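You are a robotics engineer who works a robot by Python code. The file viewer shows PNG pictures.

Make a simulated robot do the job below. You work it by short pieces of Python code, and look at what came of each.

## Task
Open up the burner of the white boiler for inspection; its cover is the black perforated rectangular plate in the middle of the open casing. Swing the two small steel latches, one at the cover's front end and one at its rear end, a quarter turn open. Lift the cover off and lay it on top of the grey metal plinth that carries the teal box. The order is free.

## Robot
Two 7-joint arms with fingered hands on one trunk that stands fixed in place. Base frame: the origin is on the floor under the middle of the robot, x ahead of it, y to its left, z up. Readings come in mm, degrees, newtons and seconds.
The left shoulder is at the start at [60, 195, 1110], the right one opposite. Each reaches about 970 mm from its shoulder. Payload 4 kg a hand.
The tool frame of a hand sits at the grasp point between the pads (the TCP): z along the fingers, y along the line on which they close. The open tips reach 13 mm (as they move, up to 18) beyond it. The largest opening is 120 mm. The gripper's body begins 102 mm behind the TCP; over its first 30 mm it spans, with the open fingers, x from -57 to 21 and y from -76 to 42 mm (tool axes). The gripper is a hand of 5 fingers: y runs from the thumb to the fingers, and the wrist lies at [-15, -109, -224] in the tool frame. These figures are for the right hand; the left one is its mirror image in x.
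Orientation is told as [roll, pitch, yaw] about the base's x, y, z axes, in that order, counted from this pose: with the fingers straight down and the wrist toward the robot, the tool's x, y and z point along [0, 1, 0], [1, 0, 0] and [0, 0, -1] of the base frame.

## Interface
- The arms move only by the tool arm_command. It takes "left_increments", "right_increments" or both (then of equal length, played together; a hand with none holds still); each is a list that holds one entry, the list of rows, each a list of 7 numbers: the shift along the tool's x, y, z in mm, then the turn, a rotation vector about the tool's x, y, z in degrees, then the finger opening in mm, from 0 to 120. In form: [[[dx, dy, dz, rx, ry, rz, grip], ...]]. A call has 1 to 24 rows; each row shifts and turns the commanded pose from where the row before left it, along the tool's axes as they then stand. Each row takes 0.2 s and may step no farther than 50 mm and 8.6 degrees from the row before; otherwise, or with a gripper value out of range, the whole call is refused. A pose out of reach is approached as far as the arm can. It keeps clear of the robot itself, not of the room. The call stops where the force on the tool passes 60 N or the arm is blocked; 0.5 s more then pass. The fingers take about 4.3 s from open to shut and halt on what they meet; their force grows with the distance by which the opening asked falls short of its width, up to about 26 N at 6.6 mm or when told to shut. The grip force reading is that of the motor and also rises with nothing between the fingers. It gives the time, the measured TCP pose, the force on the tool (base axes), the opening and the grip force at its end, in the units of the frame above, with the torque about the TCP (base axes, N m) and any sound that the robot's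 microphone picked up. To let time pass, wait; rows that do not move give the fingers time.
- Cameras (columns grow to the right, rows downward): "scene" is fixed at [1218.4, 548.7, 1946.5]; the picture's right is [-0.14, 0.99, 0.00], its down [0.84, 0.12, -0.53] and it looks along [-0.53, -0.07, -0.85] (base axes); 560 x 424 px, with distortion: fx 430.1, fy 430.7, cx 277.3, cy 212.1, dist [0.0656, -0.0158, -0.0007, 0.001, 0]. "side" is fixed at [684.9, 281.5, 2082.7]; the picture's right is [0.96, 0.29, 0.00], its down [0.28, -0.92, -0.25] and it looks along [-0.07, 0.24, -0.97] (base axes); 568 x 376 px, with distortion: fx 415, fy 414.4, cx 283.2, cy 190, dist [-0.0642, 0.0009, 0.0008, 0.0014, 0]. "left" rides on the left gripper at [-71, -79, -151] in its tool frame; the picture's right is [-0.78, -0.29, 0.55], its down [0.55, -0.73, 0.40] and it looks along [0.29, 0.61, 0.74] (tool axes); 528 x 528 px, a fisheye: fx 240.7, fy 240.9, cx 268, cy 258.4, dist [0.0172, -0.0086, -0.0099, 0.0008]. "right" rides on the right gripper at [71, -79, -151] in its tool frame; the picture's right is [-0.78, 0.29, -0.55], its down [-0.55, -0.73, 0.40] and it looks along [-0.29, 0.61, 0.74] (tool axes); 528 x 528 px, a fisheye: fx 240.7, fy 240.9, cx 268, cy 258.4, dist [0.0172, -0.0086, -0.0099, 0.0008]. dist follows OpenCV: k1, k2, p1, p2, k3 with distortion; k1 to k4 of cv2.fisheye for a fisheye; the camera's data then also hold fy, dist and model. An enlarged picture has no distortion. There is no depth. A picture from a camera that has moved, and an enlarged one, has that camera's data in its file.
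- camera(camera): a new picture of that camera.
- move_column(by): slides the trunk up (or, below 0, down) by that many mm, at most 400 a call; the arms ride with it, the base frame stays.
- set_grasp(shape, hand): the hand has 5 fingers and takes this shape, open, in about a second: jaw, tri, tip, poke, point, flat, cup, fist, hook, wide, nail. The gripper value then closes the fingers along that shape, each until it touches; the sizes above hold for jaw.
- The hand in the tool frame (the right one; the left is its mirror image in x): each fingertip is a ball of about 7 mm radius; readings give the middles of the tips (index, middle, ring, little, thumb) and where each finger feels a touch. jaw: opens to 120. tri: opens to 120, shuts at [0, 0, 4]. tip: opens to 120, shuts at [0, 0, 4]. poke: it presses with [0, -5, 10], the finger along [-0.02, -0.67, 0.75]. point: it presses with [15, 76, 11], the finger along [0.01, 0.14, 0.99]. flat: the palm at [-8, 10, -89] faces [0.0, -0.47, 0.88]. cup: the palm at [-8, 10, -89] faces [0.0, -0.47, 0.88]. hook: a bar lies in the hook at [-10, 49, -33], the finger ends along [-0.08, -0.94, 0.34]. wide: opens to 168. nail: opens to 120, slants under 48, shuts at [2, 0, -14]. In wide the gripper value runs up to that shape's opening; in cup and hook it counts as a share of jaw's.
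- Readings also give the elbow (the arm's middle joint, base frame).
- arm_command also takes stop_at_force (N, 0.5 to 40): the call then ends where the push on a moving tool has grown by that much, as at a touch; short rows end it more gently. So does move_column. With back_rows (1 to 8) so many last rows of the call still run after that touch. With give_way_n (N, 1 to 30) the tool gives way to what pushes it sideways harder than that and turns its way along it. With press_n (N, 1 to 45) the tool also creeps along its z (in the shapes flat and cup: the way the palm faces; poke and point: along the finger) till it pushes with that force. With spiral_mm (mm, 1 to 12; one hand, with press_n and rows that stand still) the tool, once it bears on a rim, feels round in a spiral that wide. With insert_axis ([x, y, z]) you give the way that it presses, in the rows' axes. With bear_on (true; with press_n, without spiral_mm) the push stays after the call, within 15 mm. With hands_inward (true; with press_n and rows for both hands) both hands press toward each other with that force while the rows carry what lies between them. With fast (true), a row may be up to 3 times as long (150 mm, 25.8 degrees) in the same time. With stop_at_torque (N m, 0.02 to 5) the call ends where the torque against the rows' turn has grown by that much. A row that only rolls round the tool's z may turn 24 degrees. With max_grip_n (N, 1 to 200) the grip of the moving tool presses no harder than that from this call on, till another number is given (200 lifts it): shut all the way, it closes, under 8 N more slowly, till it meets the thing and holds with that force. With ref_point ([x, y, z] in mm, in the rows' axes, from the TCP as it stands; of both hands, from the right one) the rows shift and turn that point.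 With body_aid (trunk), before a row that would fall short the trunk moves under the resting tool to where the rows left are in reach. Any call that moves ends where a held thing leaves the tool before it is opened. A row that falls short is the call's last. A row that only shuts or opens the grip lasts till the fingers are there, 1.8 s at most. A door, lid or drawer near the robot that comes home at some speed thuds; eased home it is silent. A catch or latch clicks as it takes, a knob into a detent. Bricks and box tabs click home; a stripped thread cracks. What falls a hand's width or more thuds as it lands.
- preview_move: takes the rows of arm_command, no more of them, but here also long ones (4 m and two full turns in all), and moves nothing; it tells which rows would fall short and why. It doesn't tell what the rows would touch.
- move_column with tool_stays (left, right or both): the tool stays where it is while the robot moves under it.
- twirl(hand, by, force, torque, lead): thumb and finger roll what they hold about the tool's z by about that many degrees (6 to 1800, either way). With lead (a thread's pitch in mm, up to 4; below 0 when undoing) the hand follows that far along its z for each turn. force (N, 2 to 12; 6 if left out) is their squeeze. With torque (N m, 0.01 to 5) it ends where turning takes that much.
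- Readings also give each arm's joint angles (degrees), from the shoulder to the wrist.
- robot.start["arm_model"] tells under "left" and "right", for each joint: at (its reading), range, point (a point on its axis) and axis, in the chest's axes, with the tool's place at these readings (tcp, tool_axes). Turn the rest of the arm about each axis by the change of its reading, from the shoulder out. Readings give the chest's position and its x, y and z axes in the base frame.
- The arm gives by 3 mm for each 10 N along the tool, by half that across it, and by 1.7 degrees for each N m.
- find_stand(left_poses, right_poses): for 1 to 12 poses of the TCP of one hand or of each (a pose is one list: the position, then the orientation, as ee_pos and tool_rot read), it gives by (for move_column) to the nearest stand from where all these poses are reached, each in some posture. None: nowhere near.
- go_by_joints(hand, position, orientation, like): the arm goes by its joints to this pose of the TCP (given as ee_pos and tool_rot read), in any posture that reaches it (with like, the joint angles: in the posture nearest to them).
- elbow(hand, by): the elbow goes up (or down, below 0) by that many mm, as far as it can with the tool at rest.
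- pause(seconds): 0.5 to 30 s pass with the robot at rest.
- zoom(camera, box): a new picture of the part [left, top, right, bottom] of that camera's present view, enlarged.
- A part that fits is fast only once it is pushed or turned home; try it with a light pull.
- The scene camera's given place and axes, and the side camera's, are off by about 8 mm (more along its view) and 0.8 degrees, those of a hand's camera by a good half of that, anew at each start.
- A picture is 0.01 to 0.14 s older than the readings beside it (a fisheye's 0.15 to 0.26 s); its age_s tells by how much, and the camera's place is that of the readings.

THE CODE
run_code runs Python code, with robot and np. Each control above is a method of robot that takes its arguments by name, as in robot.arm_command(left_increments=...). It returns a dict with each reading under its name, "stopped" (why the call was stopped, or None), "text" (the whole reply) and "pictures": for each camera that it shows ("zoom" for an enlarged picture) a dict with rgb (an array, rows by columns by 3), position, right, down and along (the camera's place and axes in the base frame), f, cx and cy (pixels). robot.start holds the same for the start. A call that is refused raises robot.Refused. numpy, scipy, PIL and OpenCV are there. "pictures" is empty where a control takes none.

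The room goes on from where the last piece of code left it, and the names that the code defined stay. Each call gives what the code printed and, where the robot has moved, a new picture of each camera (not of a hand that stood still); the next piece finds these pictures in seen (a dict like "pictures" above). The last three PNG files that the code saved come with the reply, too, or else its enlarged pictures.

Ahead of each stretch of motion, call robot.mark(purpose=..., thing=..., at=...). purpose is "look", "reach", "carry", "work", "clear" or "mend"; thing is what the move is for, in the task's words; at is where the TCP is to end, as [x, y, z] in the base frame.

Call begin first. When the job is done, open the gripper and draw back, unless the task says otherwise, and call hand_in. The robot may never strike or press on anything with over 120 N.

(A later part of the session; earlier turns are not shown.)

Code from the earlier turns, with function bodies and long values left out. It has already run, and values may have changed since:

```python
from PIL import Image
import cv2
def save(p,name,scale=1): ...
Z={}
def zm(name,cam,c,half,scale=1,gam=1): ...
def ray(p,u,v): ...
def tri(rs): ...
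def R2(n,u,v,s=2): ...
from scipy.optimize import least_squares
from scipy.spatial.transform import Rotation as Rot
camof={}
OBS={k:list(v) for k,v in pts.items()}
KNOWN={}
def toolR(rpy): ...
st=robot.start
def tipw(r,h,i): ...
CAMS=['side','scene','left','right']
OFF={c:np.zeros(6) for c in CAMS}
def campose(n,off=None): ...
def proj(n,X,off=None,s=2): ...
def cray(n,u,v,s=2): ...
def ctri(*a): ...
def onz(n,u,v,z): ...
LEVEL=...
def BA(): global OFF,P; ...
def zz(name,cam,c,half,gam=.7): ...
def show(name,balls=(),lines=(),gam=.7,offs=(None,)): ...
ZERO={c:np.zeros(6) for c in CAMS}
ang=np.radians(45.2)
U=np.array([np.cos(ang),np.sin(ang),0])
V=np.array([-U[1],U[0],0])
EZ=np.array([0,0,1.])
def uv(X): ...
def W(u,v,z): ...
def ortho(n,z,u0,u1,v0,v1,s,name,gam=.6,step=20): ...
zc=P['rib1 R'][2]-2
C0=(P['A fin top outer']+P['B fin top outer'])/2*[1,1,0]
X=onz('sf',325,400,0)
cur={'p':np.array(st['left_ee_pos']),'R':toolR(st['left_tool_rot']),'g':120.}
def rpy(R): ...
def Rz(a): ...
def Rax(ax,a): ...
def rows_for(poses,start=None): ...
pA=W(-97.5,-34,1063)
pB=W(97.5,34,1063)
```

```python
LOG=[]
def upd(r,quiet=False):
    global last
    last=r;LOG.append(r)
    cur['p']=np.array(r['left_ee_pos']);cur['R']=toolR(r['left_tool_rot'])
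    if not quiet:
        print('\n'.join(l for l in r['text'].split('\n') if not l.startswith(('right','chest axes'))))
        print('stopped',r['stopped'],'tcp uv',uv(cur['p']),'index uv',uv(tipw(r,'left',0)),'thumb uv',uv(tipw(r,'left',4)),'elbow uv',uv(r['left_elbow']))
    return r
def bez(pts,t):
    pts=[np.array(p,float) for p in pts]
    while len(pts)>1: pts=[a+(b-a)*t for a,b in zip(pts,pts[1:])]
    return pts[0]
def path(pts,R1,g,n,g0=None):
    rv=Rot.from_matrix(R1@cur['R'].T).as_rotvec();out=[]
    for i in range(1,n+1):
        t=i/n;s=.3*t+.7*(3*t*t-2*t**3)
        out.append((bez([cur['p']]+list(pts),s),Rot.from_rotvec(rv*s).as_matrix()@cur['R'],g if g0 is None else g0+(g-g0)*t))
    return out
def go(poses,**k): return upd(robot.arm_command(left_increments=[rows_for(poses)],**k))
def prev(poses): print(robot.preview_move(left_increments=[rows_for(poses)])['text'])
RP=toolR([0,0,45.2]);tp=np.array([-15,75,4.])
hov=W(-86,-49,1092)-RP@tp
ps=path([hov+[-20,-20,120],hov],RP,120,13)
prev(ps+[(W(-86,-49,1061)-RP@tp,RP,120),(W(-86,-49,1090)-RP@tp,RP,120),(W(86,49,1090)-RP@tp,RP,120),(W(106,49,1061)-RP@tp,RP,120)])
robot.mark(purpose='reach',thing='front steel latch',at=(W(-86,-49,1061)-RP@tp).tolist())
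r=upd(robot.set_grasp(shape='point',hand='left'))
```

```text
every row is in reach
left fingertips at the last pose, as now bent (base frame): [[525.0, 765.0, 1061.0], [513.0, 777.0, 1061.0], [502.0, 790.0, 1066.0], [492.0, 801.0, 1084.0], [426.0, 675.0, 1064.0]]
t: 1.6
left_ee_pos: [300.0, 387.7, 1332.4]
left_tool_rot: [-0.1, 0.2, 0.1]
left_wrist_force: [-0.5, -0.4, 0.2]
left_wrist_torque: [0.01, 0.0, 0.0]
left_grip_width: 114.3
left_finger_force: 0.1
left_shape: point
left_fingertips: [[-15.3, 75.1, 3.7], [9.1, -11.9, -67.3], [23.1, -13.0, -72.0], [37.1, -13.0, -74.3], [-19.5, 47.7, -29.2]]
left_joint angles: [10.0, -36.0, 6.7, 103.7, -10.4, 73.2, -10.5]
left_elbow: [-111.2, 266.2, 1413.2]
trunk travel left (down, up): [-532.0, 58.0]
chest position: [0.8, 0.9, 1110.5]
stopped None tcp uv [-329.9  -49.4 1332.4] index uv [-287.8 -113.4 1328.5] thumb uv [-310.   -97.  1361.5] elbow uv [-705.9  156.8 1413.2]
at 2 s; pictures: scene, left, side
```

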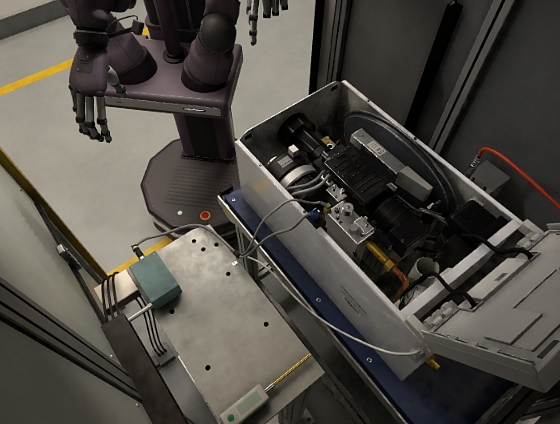

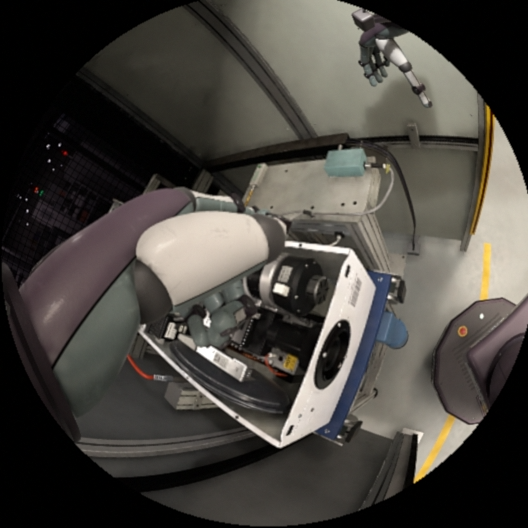

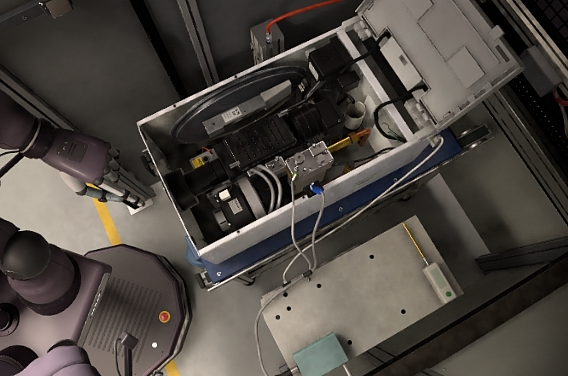

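```python
tp=np.array([-15.3,75.1,3.7])
hov=W(-86,-49,1090)-RP@tp
r=go(path([hov+[-20,-20,120],hov],RP,120,13))
def fullpx(cam,X):
    p=robot.camera(camera=cam)['pictures'][cam];Z['_t']=p;camof['_t']=cam
    c,R=campose('_t');q=((np.array(X)-c)@R).reshape(1,1,3)
    K=np.array([[p['f'],0,p['cx']],[0,p['fy'],p['cy']],[0,0,1]])
    if cam in('left','right'): return cv2.fisheye.projectPoints(q,np.zeros(3),np.zeros(3),K,np.array(p['dist']))[0].ravel()
    return cv2.projectPoints(q,np.zeros(3),np.zeros(3),K,np.array(p['dist']))[0].ravel()
def look(name,cam,X,half,gam=.7,tips=(0,)):
    zz(name,cam,fullpx(cam,X),half)
    show(name,[(tipw(last,'left',i),7) for i in tips]+[(P[k],.4) for k in P if k[:2] in('A ','B ')],gam=gam)
X=W(-88,-42,1075)
look('s1','side',X,17);look('c1','scene',X,17);look('l1','left',W(-110,-30,1030),70);r1=r
```

```text
t: 5.5
left_ee_pos: [405.8, 516.9, 1095.4]
left_tool_rot: [-0.2, 0.1, 45.0]
left_wrist_force: [0.3, 0.6, 0.4]
left_wrist_torque: [0.02, 0.04, 0.01]
left_grip_width: 114.3
left_finger_force: 0.0
left_shape: point
left_fingertips: [[-15.1, 74.6, 3.8], [10.3, -11.2, -67.8], [22.1, -12.6, -75.0], [36.2, -12.1, -80.3], [-20.5, 45.7, -31.2]]
left_joint angles: [49.1, -15.1, 19.9, 128.7, -47.7, 25.2, 49.0]
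left_elbow: [31.1, 267.8, 1455.5]
left joints allow a turn about the tool's z of: [190.0, -130.0]
trunk travel left (down, up): [-532.0, 58.0]
chest position: [1.3, 1.0, 1110.5]
stopped None tcp uv [-163.7  -33.4 1095.4] index uv [ -89.2  -48.8 1091.5] thumb uv [-118.   -53.9 1126.6] elbow uv [-604.5   57.  1455.5]
at 6 s; pictures: scene, left, side, s1.png, c1.png, l1.png
```

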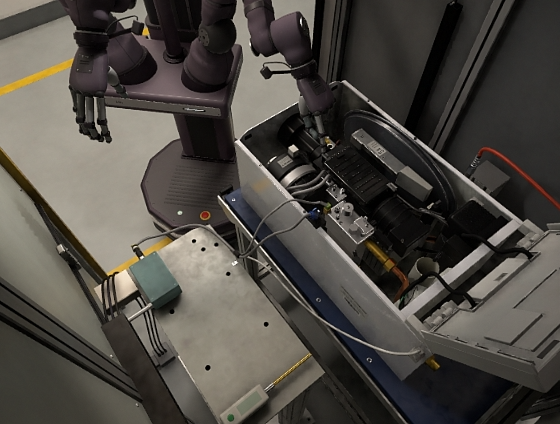

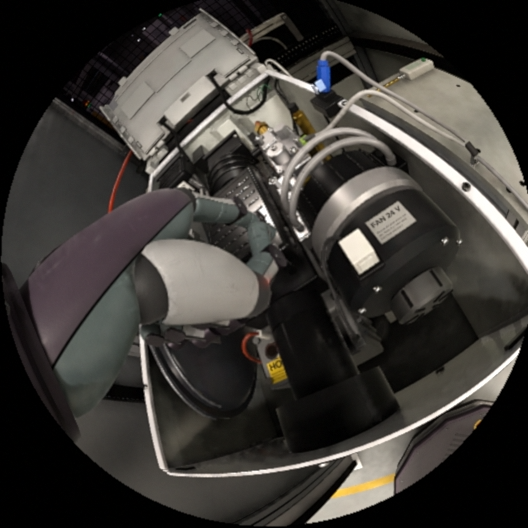

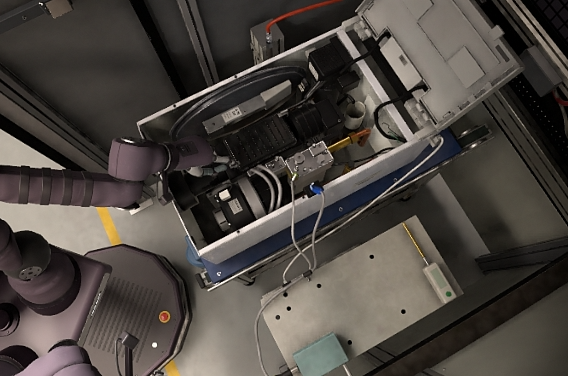

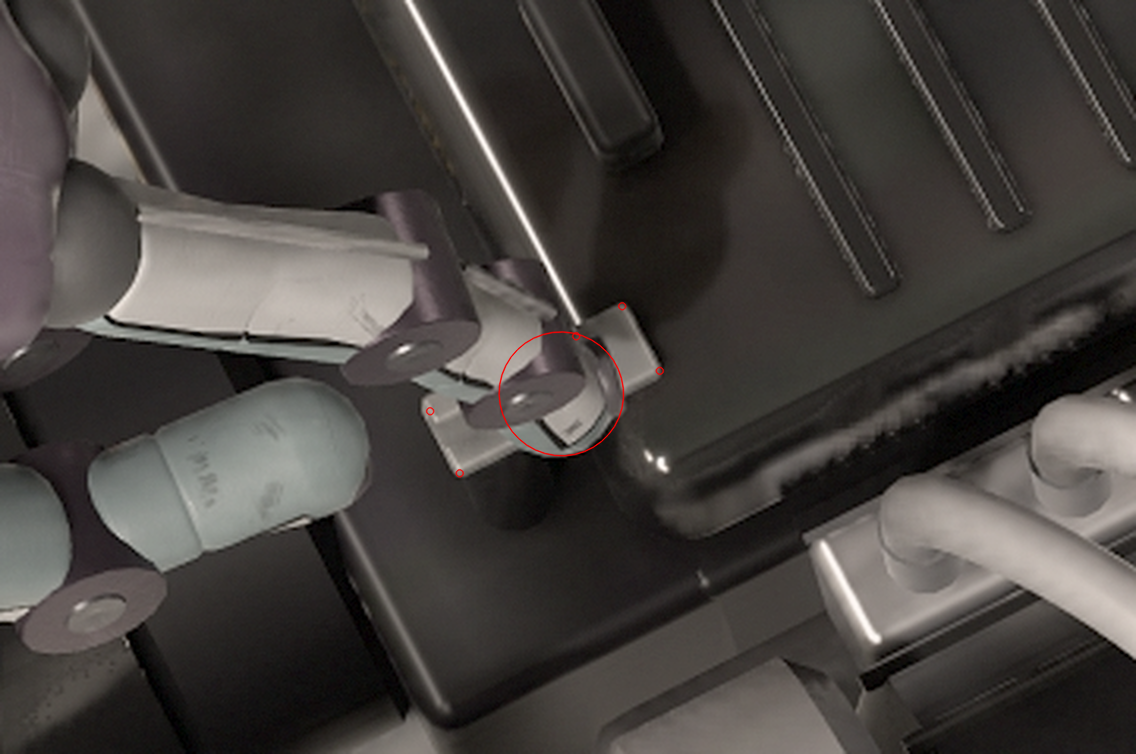

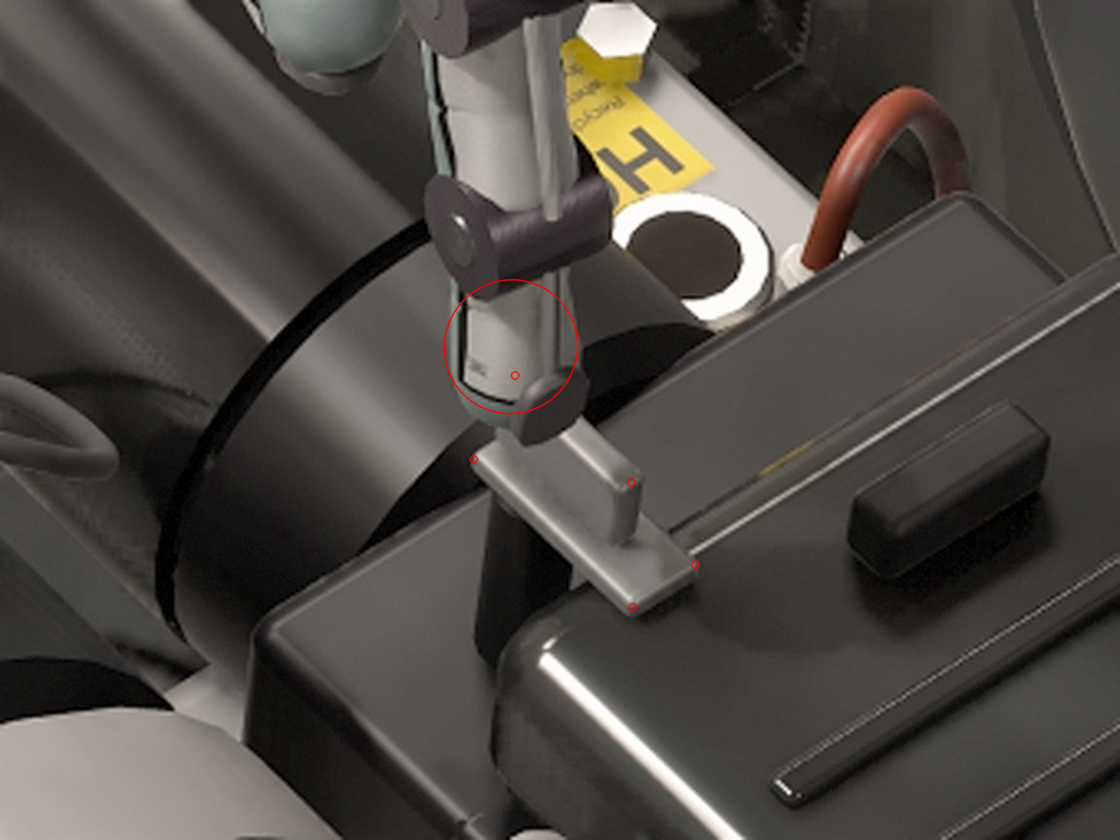

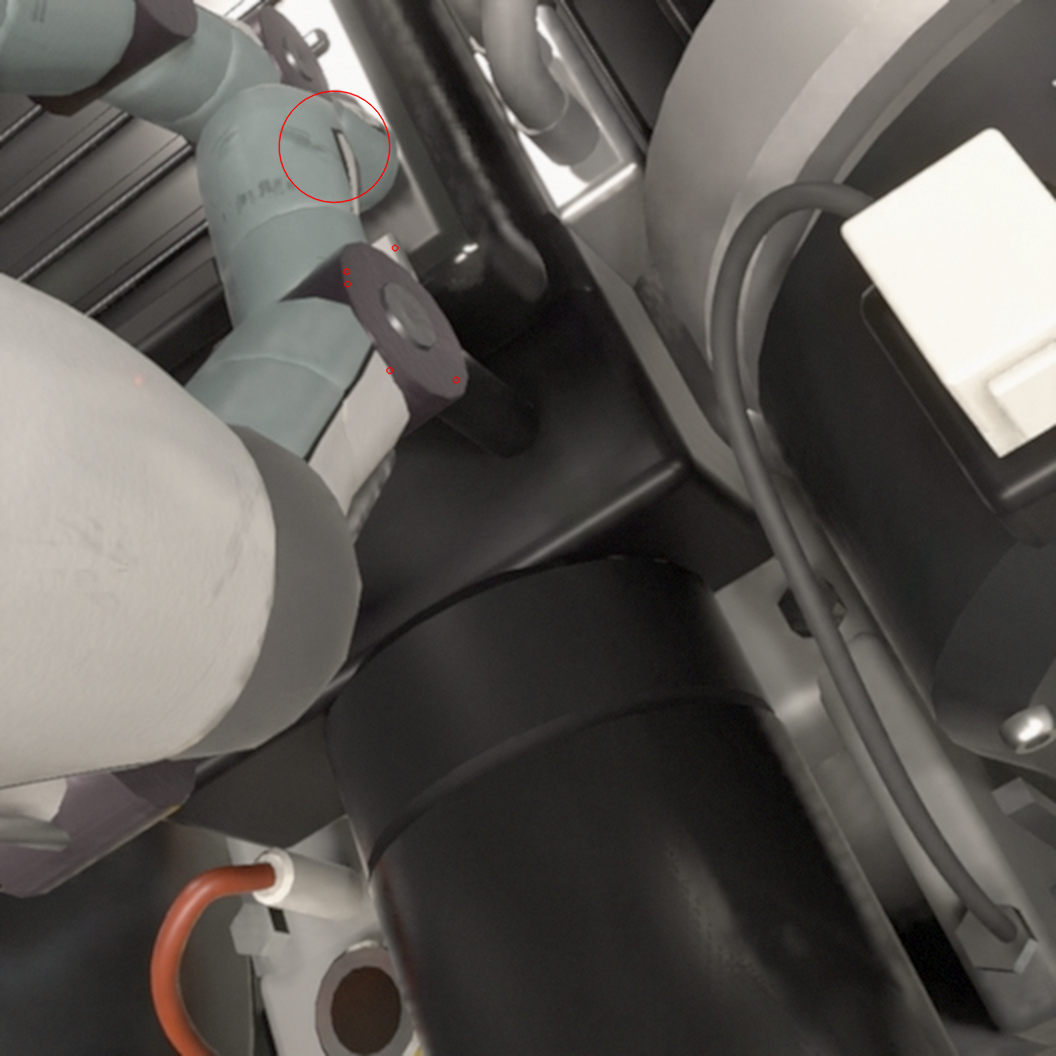

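```python
def lookP(name,cam,X,half,gam=.7):
    zz(name,cam,fullpx(cam,X),half)
    c,R=campose(name)
    ks=[k for k in P if ((P[k]-c)@R)[2]>20 and (0<proj(name,P[k])).all() and (proj(name,P[k])<1130).all()]
    show(name,[(P[k],.3) for k in ks],gam=gam)
    print(name,{k:np.round(proj(name,P[k])).astype(int).tolist() for k in ks})
lookP('l1a','left',P['vs2'],45);lookP('l1b','left',(P['fan1']+P['rimscrew'])/2,65);lookP('l1c','left',(P['h1']+P['h3']+P['h2'])/3,55)
```

```text
l1a {'rib1 R': [315, 1104], 'valve': [346, 259], 'vs1': [416, 532], 'vs2': [506, 581], 'vs3': [453, 792]}
l1b {'h1': [280, 202], 'h3': [663, 322], 'h4': [923, 488], 'rimscrew': [497, 543], 'fan1': [180, 718], 'fan2': [101, 649]}
l1c {'h1': [241, 823], 'h2': [562, 576], 'h3': [537, 916], 'h4': [737, 1044], 'h5': [902, 985], 'h6': [1108, 1019], 'h7': [1064, 579], 'pc': [18, 810], 'green': [390, 486], 'rimscrew': [409, 1087]}
at 6 s; pictures: l1a.png, l1b.png, l1c.png
```

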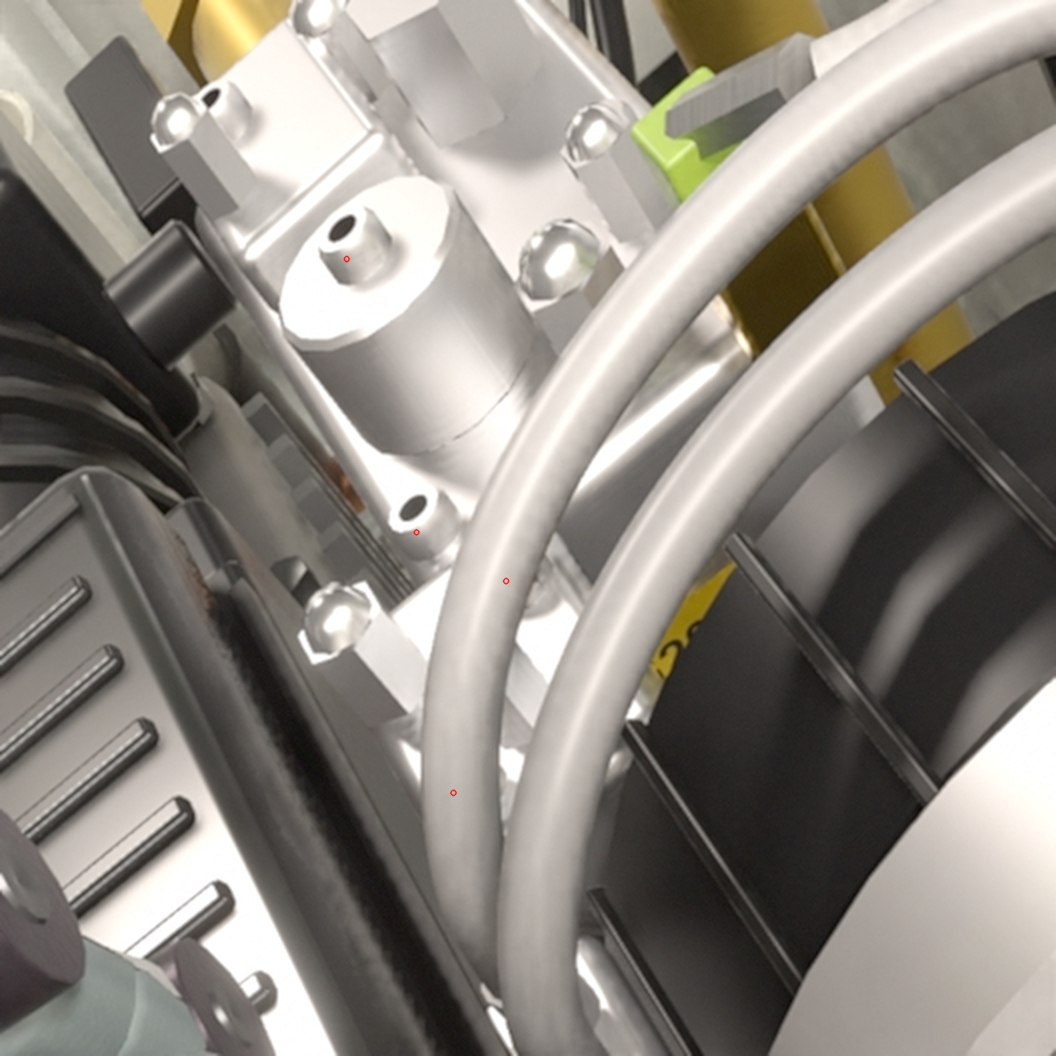

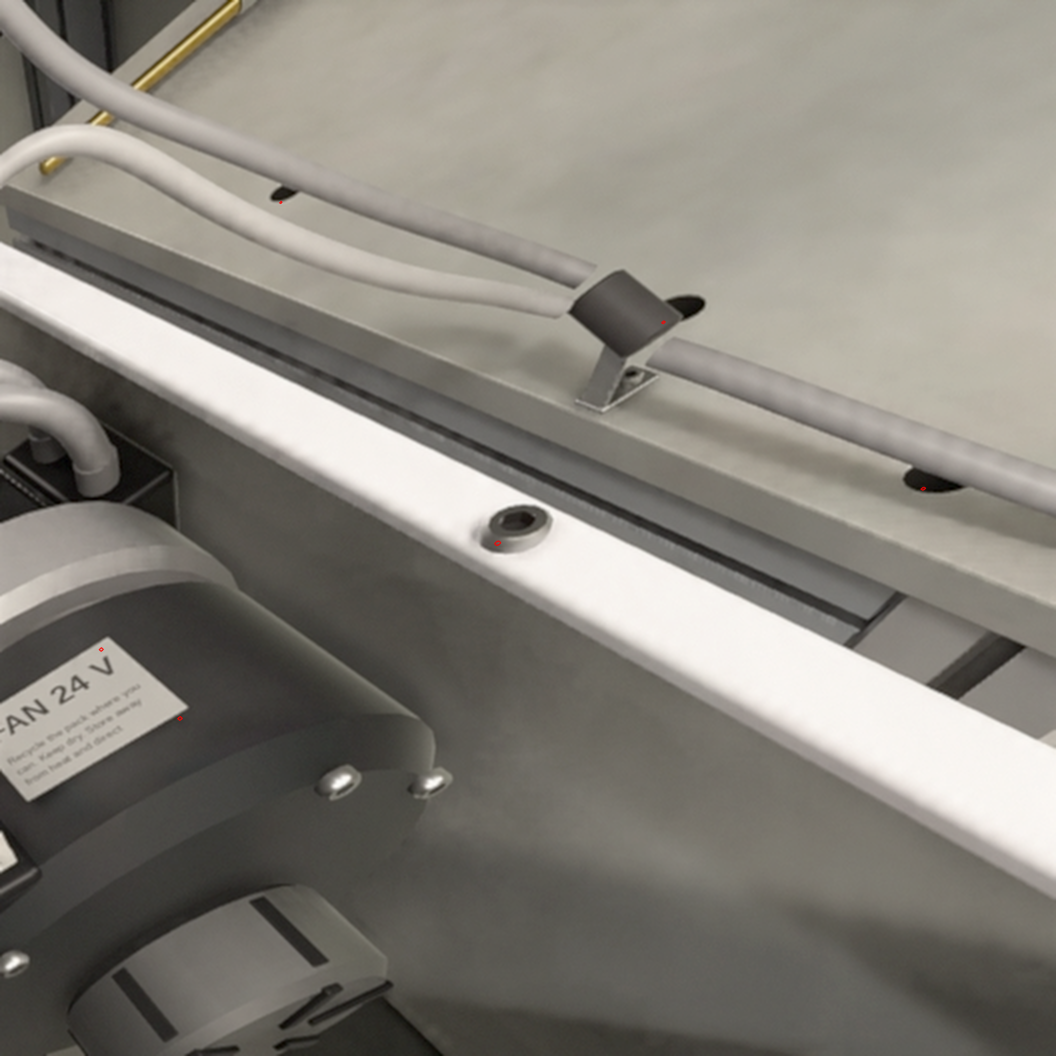

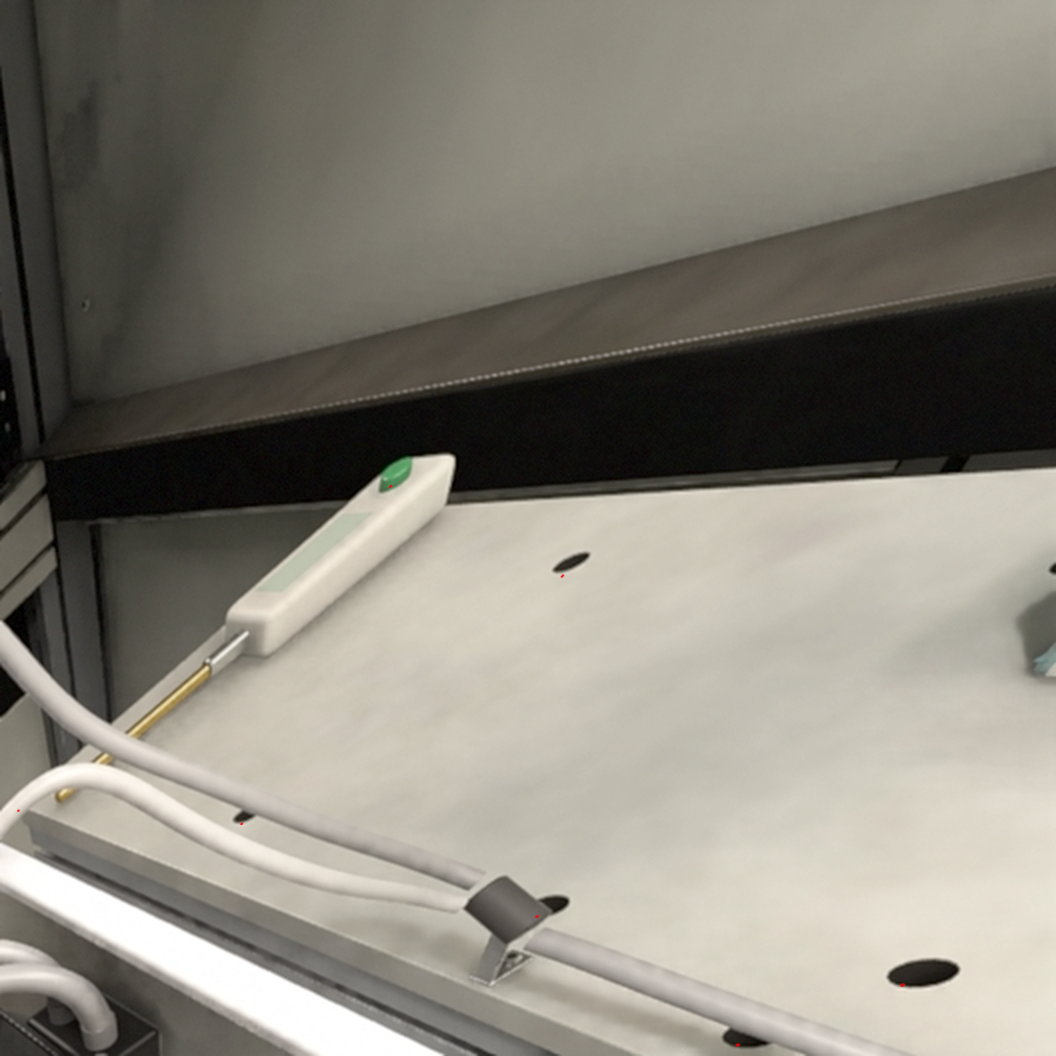

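```python
for k,o in {'valve':('l1a',342,228),'vs1':('l1a',413,507),'rimscrew':('l1b',519,521),'fan1':('l1b',188,707),'fan2':('l1b',109,637),'h2':('l1c',571,562),'h5':('l1c',923,972),'green':('l1c',395,469),'sight':('l1',365,1006),'A plate tip R':('l1',391,235)}.items(): OBS[k].append(o)
def posekey(n): return (camof[n],)+tuple(np.round(Z[n]['position'],1))
PO={};FS={c:0. for c in CAMS}
def campose(n,off=None,po=None):
    p=Z[n];o=(OFF if off is None else off)[camof[n]]+(PO if po is None else po).get(posekey(n),0)
    R=np.array([p['right'],p['down'],p['along']]).T
    return np.array(p['position'])+R@o[:3],R@Rot.from_rotvec(np.radians(o[3:])).as_matrix()
def BA(fs=1e-5,ks=2.):
    global OFF,P,PO,C0
    names=list(OBS);ims={o[0] for v in OBS.values() for o in v}|{o[0] for v in KNOWN.values() for o in v[1]}
    pk=sorted({posekey(n) for n in ims if camof[n] in('left','right')});m=28+6*len(pk)
    x0=np.concatenate([OFF[c] for c in CAMS]+[np.zeros(m-24)]+[ctri(*OBS[k])[0] for k in names])
    def unp(x): return {c:x[6*i:6*i+6] for i,c in enumerate(CAMS)},dict(zip(pk,x[28:m].reshape(-1,6))),dict(zip(names,x[m:].reshape(-1,3)))
    def f(x):
        off,po,Pp=unp(x);r=list(x[24:28]/100/fs)
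        cp={n:campose(n,off,po) for n in ims}
        def res(X,n,u,v,mm):
            c,R=cp[n];p=Z[n];q=(X-c)@R
            uv=(q[:2]/q[2]*p['f']*(1+x[24+CAMS.index(camof[n])]/100)+[p['cx'],p['cy']]+.5)*2-.5
            return (uv-[u,v])/np.hypot(1.5,mm*2*p['f']/q[2])
        for c in CAMS:
            k=1 if c in('side','scene') else .55
            r+=list(off[c]/(k*np.array([5,5,14,.5,.5,.5])))
        for k in pk: r+=list(po[k]/np.array([.5,.5,.5,.1,.1,.1]))
        for k in names:
            for o in OBS[k]: r+=list(res(Pp[k],*o,0.25))
        for k,(X,ob) in KNOWN.items():
            for o in ob: r+=list(res(X,*o,ks))
        for L in LEVEL:
            z=np.array([Pp[k][2] for k in L]);r+=list((z-z.mean())/.3)
        return np.array(r)
    s=least_squares(f,x0,loss='soft_l1',f_scale=2)
    OFF,PO,P=unp(s.x);C0=(P['A fin top outer']+P['B fin top outer'])/2*[1,1,0]
    sd=np.sqrt(np.diag(np.linalg.inv(s.jac.T@s.jac)))
    print('cost',s.cost,np.abs(s.fun).max(),'f%',np.round(s.x[24:28],2).tolist(),'A',P['A fin top inner'],sd[m+3:m+6],'B',P['B fin top inner'],'h3',P['h3'])
    for c in CAMS: print(c,np.round(OFF[c],2).tolist())
    for k in pk: print(np.round(PO[k],2).tolist())
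for fs in(.01,1e-5):
    BA(fs)
    print('visible ball',ctri(('s1',560,398),('c1',516,367)),'read',tipw(r1,'left',0))
```

```text
cost 32.585934694717764 2.352973026870295 f% [0.19, 0.33, -0.22, -0.43] A [ 464.3  573.  1065.8] [1.2 1.6 2.2] B [ 533.3  738.1 1065.8] h3 [762.  345.1 898. ]
side [-3.45, -5.27, 7.69, -0.13, -0.09, 0.24]
scene [-1.94, -8.03, -8.15, 0.28, -0.28, 0.19]
left [-0.52, 1.38, 16.5, -0.65, -0.28, 0.65]
right [1.49, -0.69, 2.32, 0.25, 0.14, 0.02]
[-0.26, -0.17, -0.08, 0.02, -0.05, 0.03]
[0.24, 0.21, 0.13, -0.08, 0.02, 0.02]
[0.05, -0.02, 0.01, 0.03, 0.02, 0.0]
visible ball (array([ 469.5,  559.2, 1089.2]), array([0.3, 0.3])) read [ 469.2  559.  1091.5]
cost 33.15302964333194 2.3387015863253517 f% [0.0, 0.0, -0.0, -0.0] A [ 464.5  572.3 1066.3] [1.2 1.2 2.1] B [ 533.4  737.2 1066.4] h3 [761.9 344.9 898.8]
side [-3.36, -4.9, 10.57, -0.13, -0.1, 0.23]
scene [-2.25, -8.85, -3.46, 0.25, -0.29, 0.18]
left [-0.39, 1.09, 15.63, -0.62, -0.28, 0.64]
right [1.56, -0.51, 0.82, 0.32, 0.13, 0.01]
[-0.31, -0.18, -0.13, 0.02, -0.06, 0.03]
[0.29, 0.22, 0.17, -0.08, 0.02, 0.03]
[0.05, -0.02, 0.0, 0.04, 0.02, 0.0]
visible ball (array([ 470. ,  558.4, 1089.4]), array([0.1, 0.1])) read [ 469.2  559.  1091.5]
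at 6 s; pictures: none, as the robot has not moved
```

```python
def tips_path(pts,R=None,g=120):
    R=cur['R'] if R is None else R
    return [(np.array(q)-R@tp,R,g) for q in pts]
t0=tipw(last,'left',0);t1=W(-86.3,-47.5,1064.5)
r=go(tips_path([t0+(t1-t0)*[min(1,s*1.6),min(1,s*1.6),s] for s in(.15,.33,.51,.68,.82,.93,1)]),stop_at_force=4)
X=W(-90,-38,1064)
look('s2','side',X,17);look('c2','scene',X,17)
```

```text
t: 7.3
left_ee_pos: [409.7, 519.3, 1068.6]
left_tool_rot: [-0.2, 0.1, 45.0]
left_wrist_force: [0.4, -0.1, 0.3]
left_wrist_torque: [0.01, -0.05, 0.03]
left_grip_width: 114.3
left_finger_force: 0.1
left_shape: point
left_fingertips: [[-15.1, 74.6, 3.8], [10.3, -11.2, -67.8], [22.1, -12.6, -75.0], [36.2, -12.1, -80.3], [-20.5, 45.7, -31.2]]
left_joint angles: [53.5, -12.9, 22.2, 131.7, -56.3, 20.6, 57.1]
left_elbow: [45.2, 271.9, 1454.1]
left joints allow a turn about the tool's z of: [10.0, -130.0]
trunk travel left (down, up): [-532.0, 58.0]
chest position: [1.4, 1.1, 1110.5]
stopped None tcp uv [-159.   -32.  1068.6] index uv [ -84.5  -47.4 1064.7] thumb uv [-113.3  -52.6 1099.8] elbow uv [-591.4   52.3 1454.1]
at 7 s; pictures: scene, left, side, s2.png, c2.png
```

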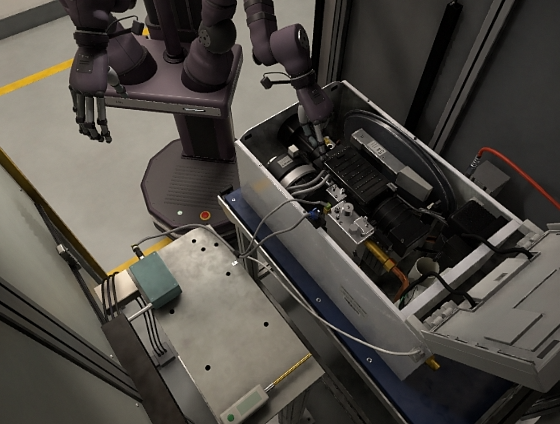

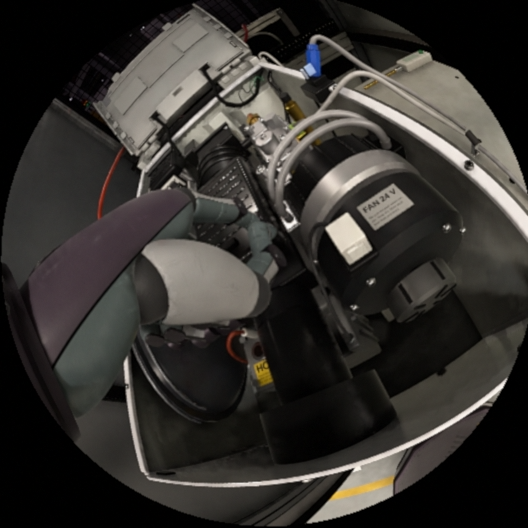

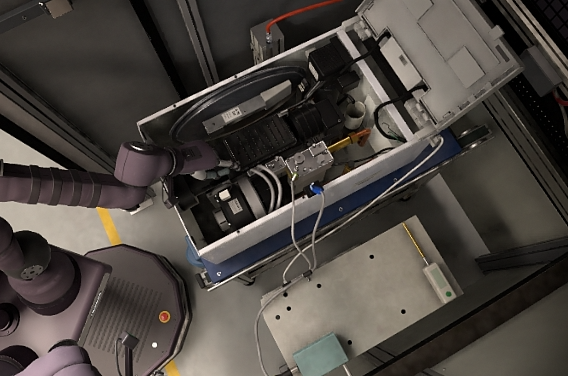

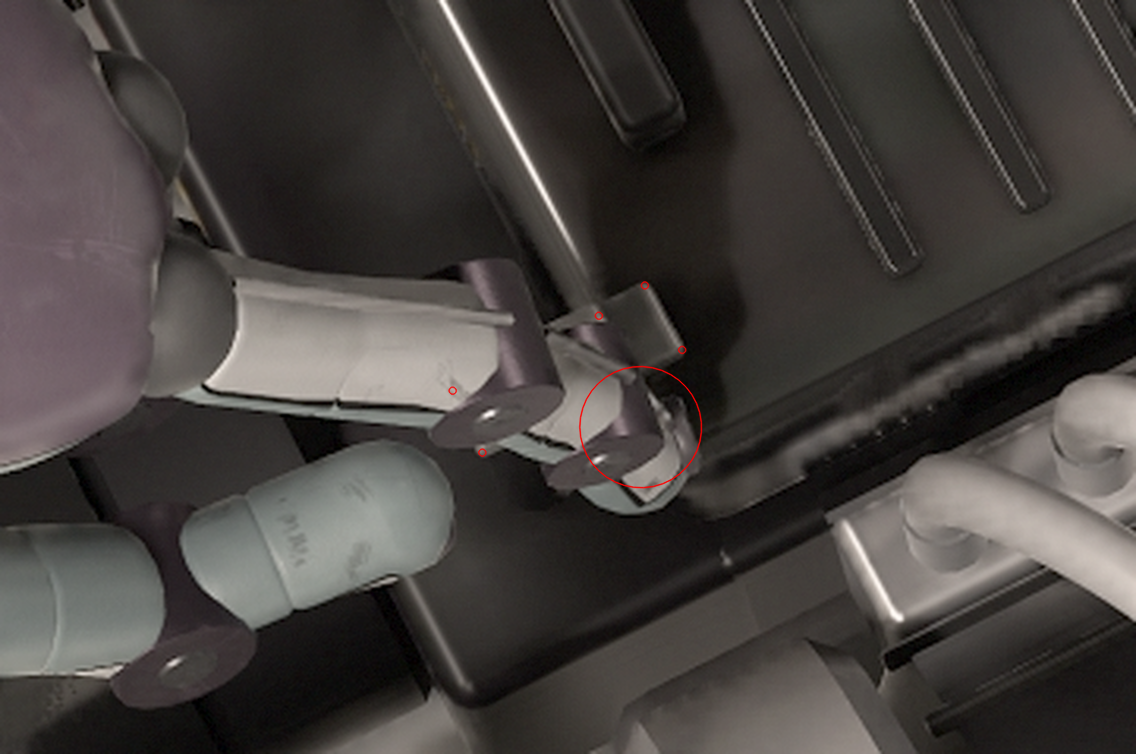

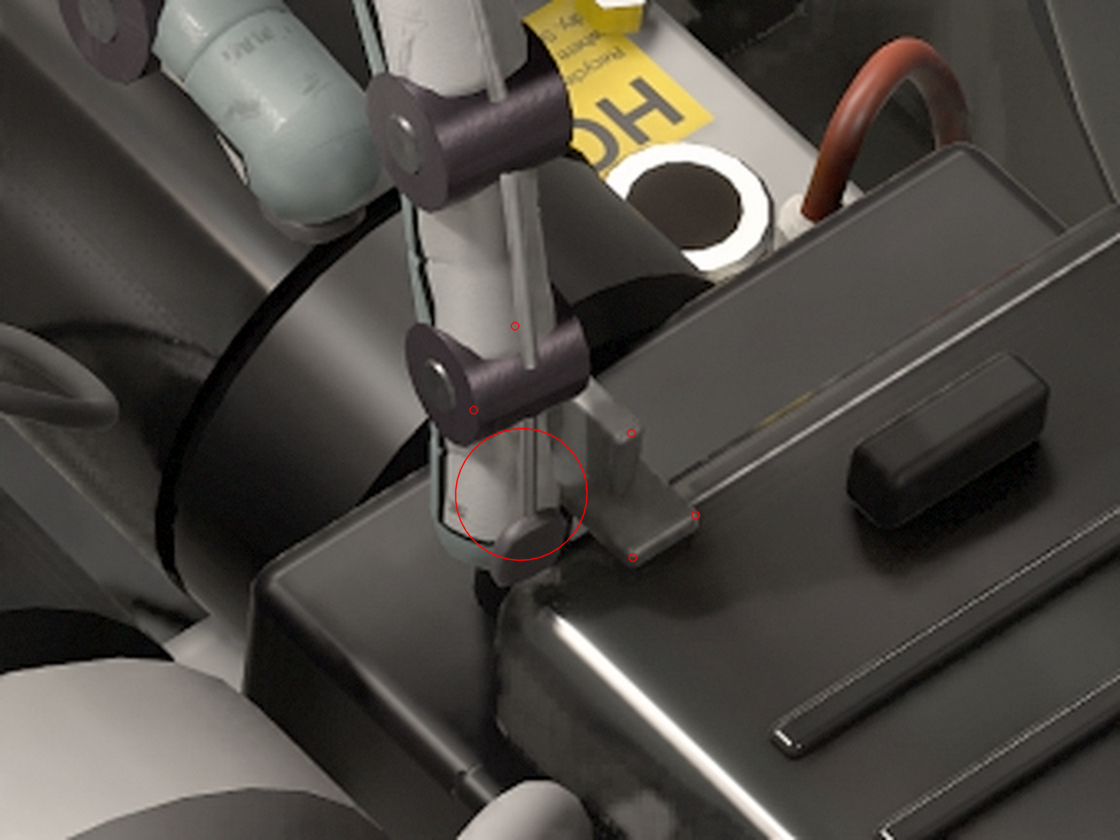

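```python
vb,e=ctri(('s2',633,456),('c2',496,508));print(uv(vb),e)
dv=vb-tipw(last,'left',0);dv[2]=0;print(dv)
def arc(sgn,th,a=11.5,b=-8.7,z=1064.5):
    c,s=np.cos(np.radians(th)),np.sin(np.radians(th))
    return W(sgn*(-97.7+a*c-b*s),sgn*(-33.9+a*s+b*c),z)
pl=[arc(1,0,12,b)-dv for b in(-13,-10.7,-8.7)]+[arc(1,t)-dv for t in np.arange(6,43,6)]
robot.mark(purpose='work',thing='front steel latch',at=(arc(1,90)-RP@tp).tolist())
r=go(tips_path(pl),stop_at_force=7)
X=W(-90,-30,1064)
look('s3','side',X,17);look('c3','scene',X,17)
```

```text
[ -86.6  -48.8 1061.3] [0.1 0.1]
[-0.5 -2.6  0. ]
t: 10.0
left_ee_pos: [399.9, 530.8, 1068.6]
left_tool_rot: [-0.2, -0.1, 44.6]
left_wrist_force: [1.1, -1.0, 0.8]
left_wrist_torque: [0.07, -0.07, -0.14]
left_grip_width: 0.3
left_finger_force: 0.0
left_shape: point
left_fingertips: [[-12.8, 76.6, 4.1], [10.3, -11.2, -67.8], [22.1, -12.6, -75.0], [36.2, -12.1, -80.3], [-20.5, 45.7, -31.2]]
left_touch: [[-9.7, 72.5, 2.1], -, -, -, -]
left_joint angles: [52.7, -13.1, 19.2, 131.0, -53.3, 19.4, 51.9]
left_elbow: [43.7, 272.1, 1456.9]
left joints allow a turn about the tool's z of: [0.0, -130.0]
trunk travel left (down, up): [-532.0, 58.0]
chest position: [1.7, 1.7, 1109.8]
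stopped None tcp uv [-157.8  -17.  1068.6] index uv [ -81.3  -30.6 1064.7] thumb uv [-112.3  -37.8 1100. ] elbow uv [-592.3   53.5 1456.9]
at 10 s; pictures: scene, left, side, s3.png, c3.png
```

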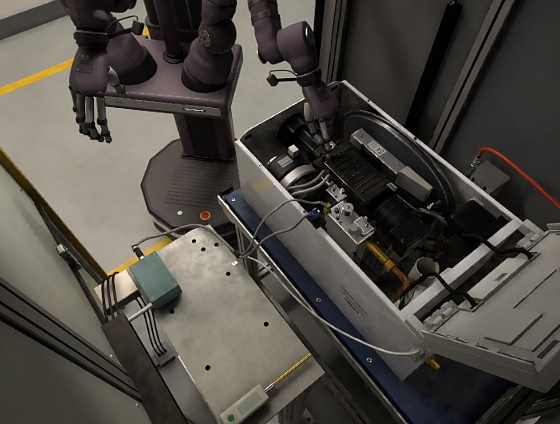

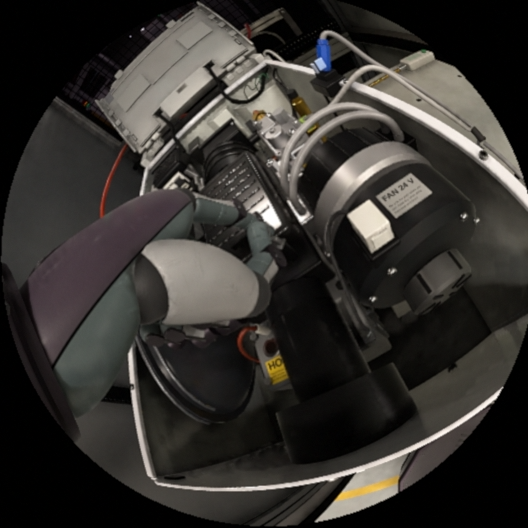

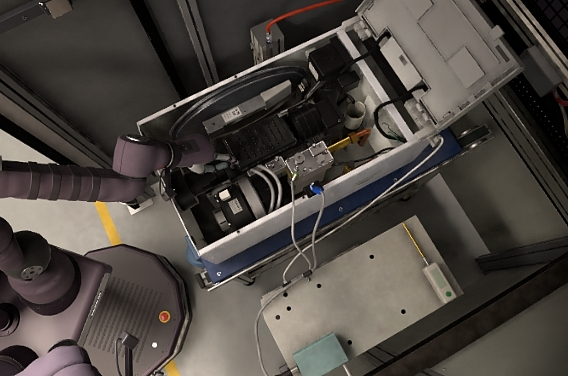

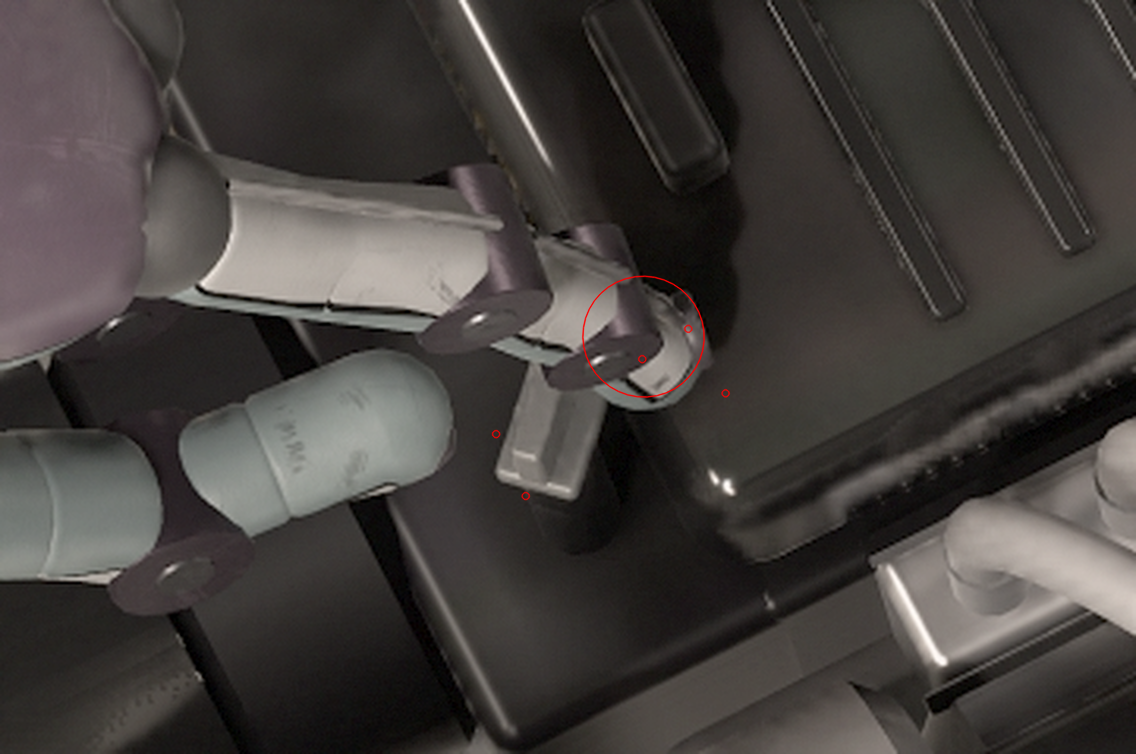

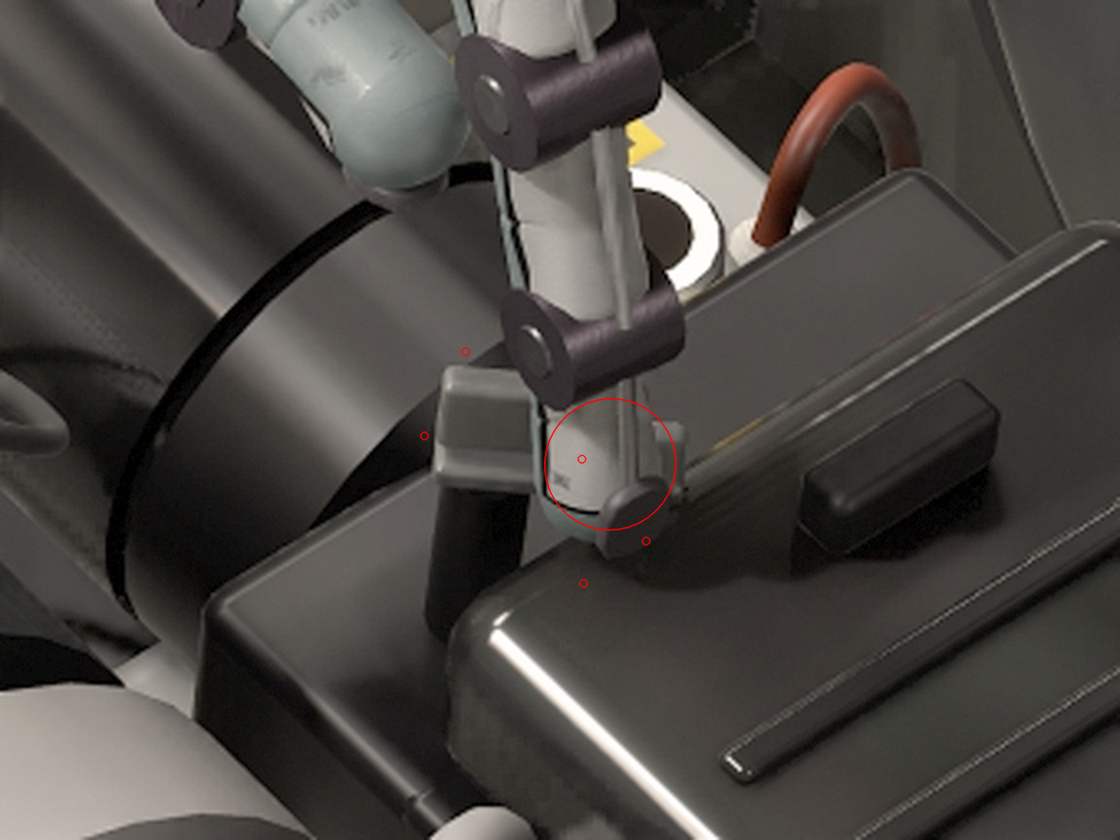

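```python
def rel(ds,g=120): return [(cur['p']+d,cur['R'],g) for d in ds]
a=uv(onz('s3',573,496,1055.8));b=uv(onz('s3',606,410,1055.8));print(np.degrees(np.arctan2(*(b-a)[1::-1])))
r=go(rel([arc(1,t)-arc(1,42) for t in np.linspace(50,90,6)]),stop_at_force=6)
X=W(-95,-27,1064)
look('s4','side',X,17);look('c4','scene',X,17)
```

```text
43.13982290184134
t: 11.8
left_ee_pos: [390.2, 534.2, 1066.9]
left_tool_rot: [-0.3, -0.1, 44.8]
left_wrist_force: [3.5, 0.8, 1.0]
left_wrist_torque: [0.05, -0.09, -0.06]
left_grip_width: 114.2
left_finger_force: 0.0
left_shape: point
left_fingertips: [[-13.8, 75.5, 4.8], [10.3, -11.2, -67.8], [22.1, -12.6, -75.0], [36.2, -12.1, -80.3], [-20.5, 45.7, -31.2]]
left_touch: [[-13.4, 71.9, 2.2], -, -, -, -]
left_joint angles: [52.3, -14.2, 17.5, 131.7, -51.5, 18.9, 49.7]
left_elbow: [39.0, 271.4, 1453.4]
left joints allow a turn about the tool's z of: [0.0, -130.0]
trunk travel left (down, up): [-532.0, 58.0]
chest position: [1.8, 1.9, 1109.8]
heard: click
stopped None tcp uv [-162.2   -7.7 1066.9] index uv [ -86.8  -22.  1062.3] thumb uv [-116.7  -28.3 1098.3] elbow uv [-596.1   56.3 1453.4]
at 12 s; pictures: scene, left, side, s4.png, c4.png
```

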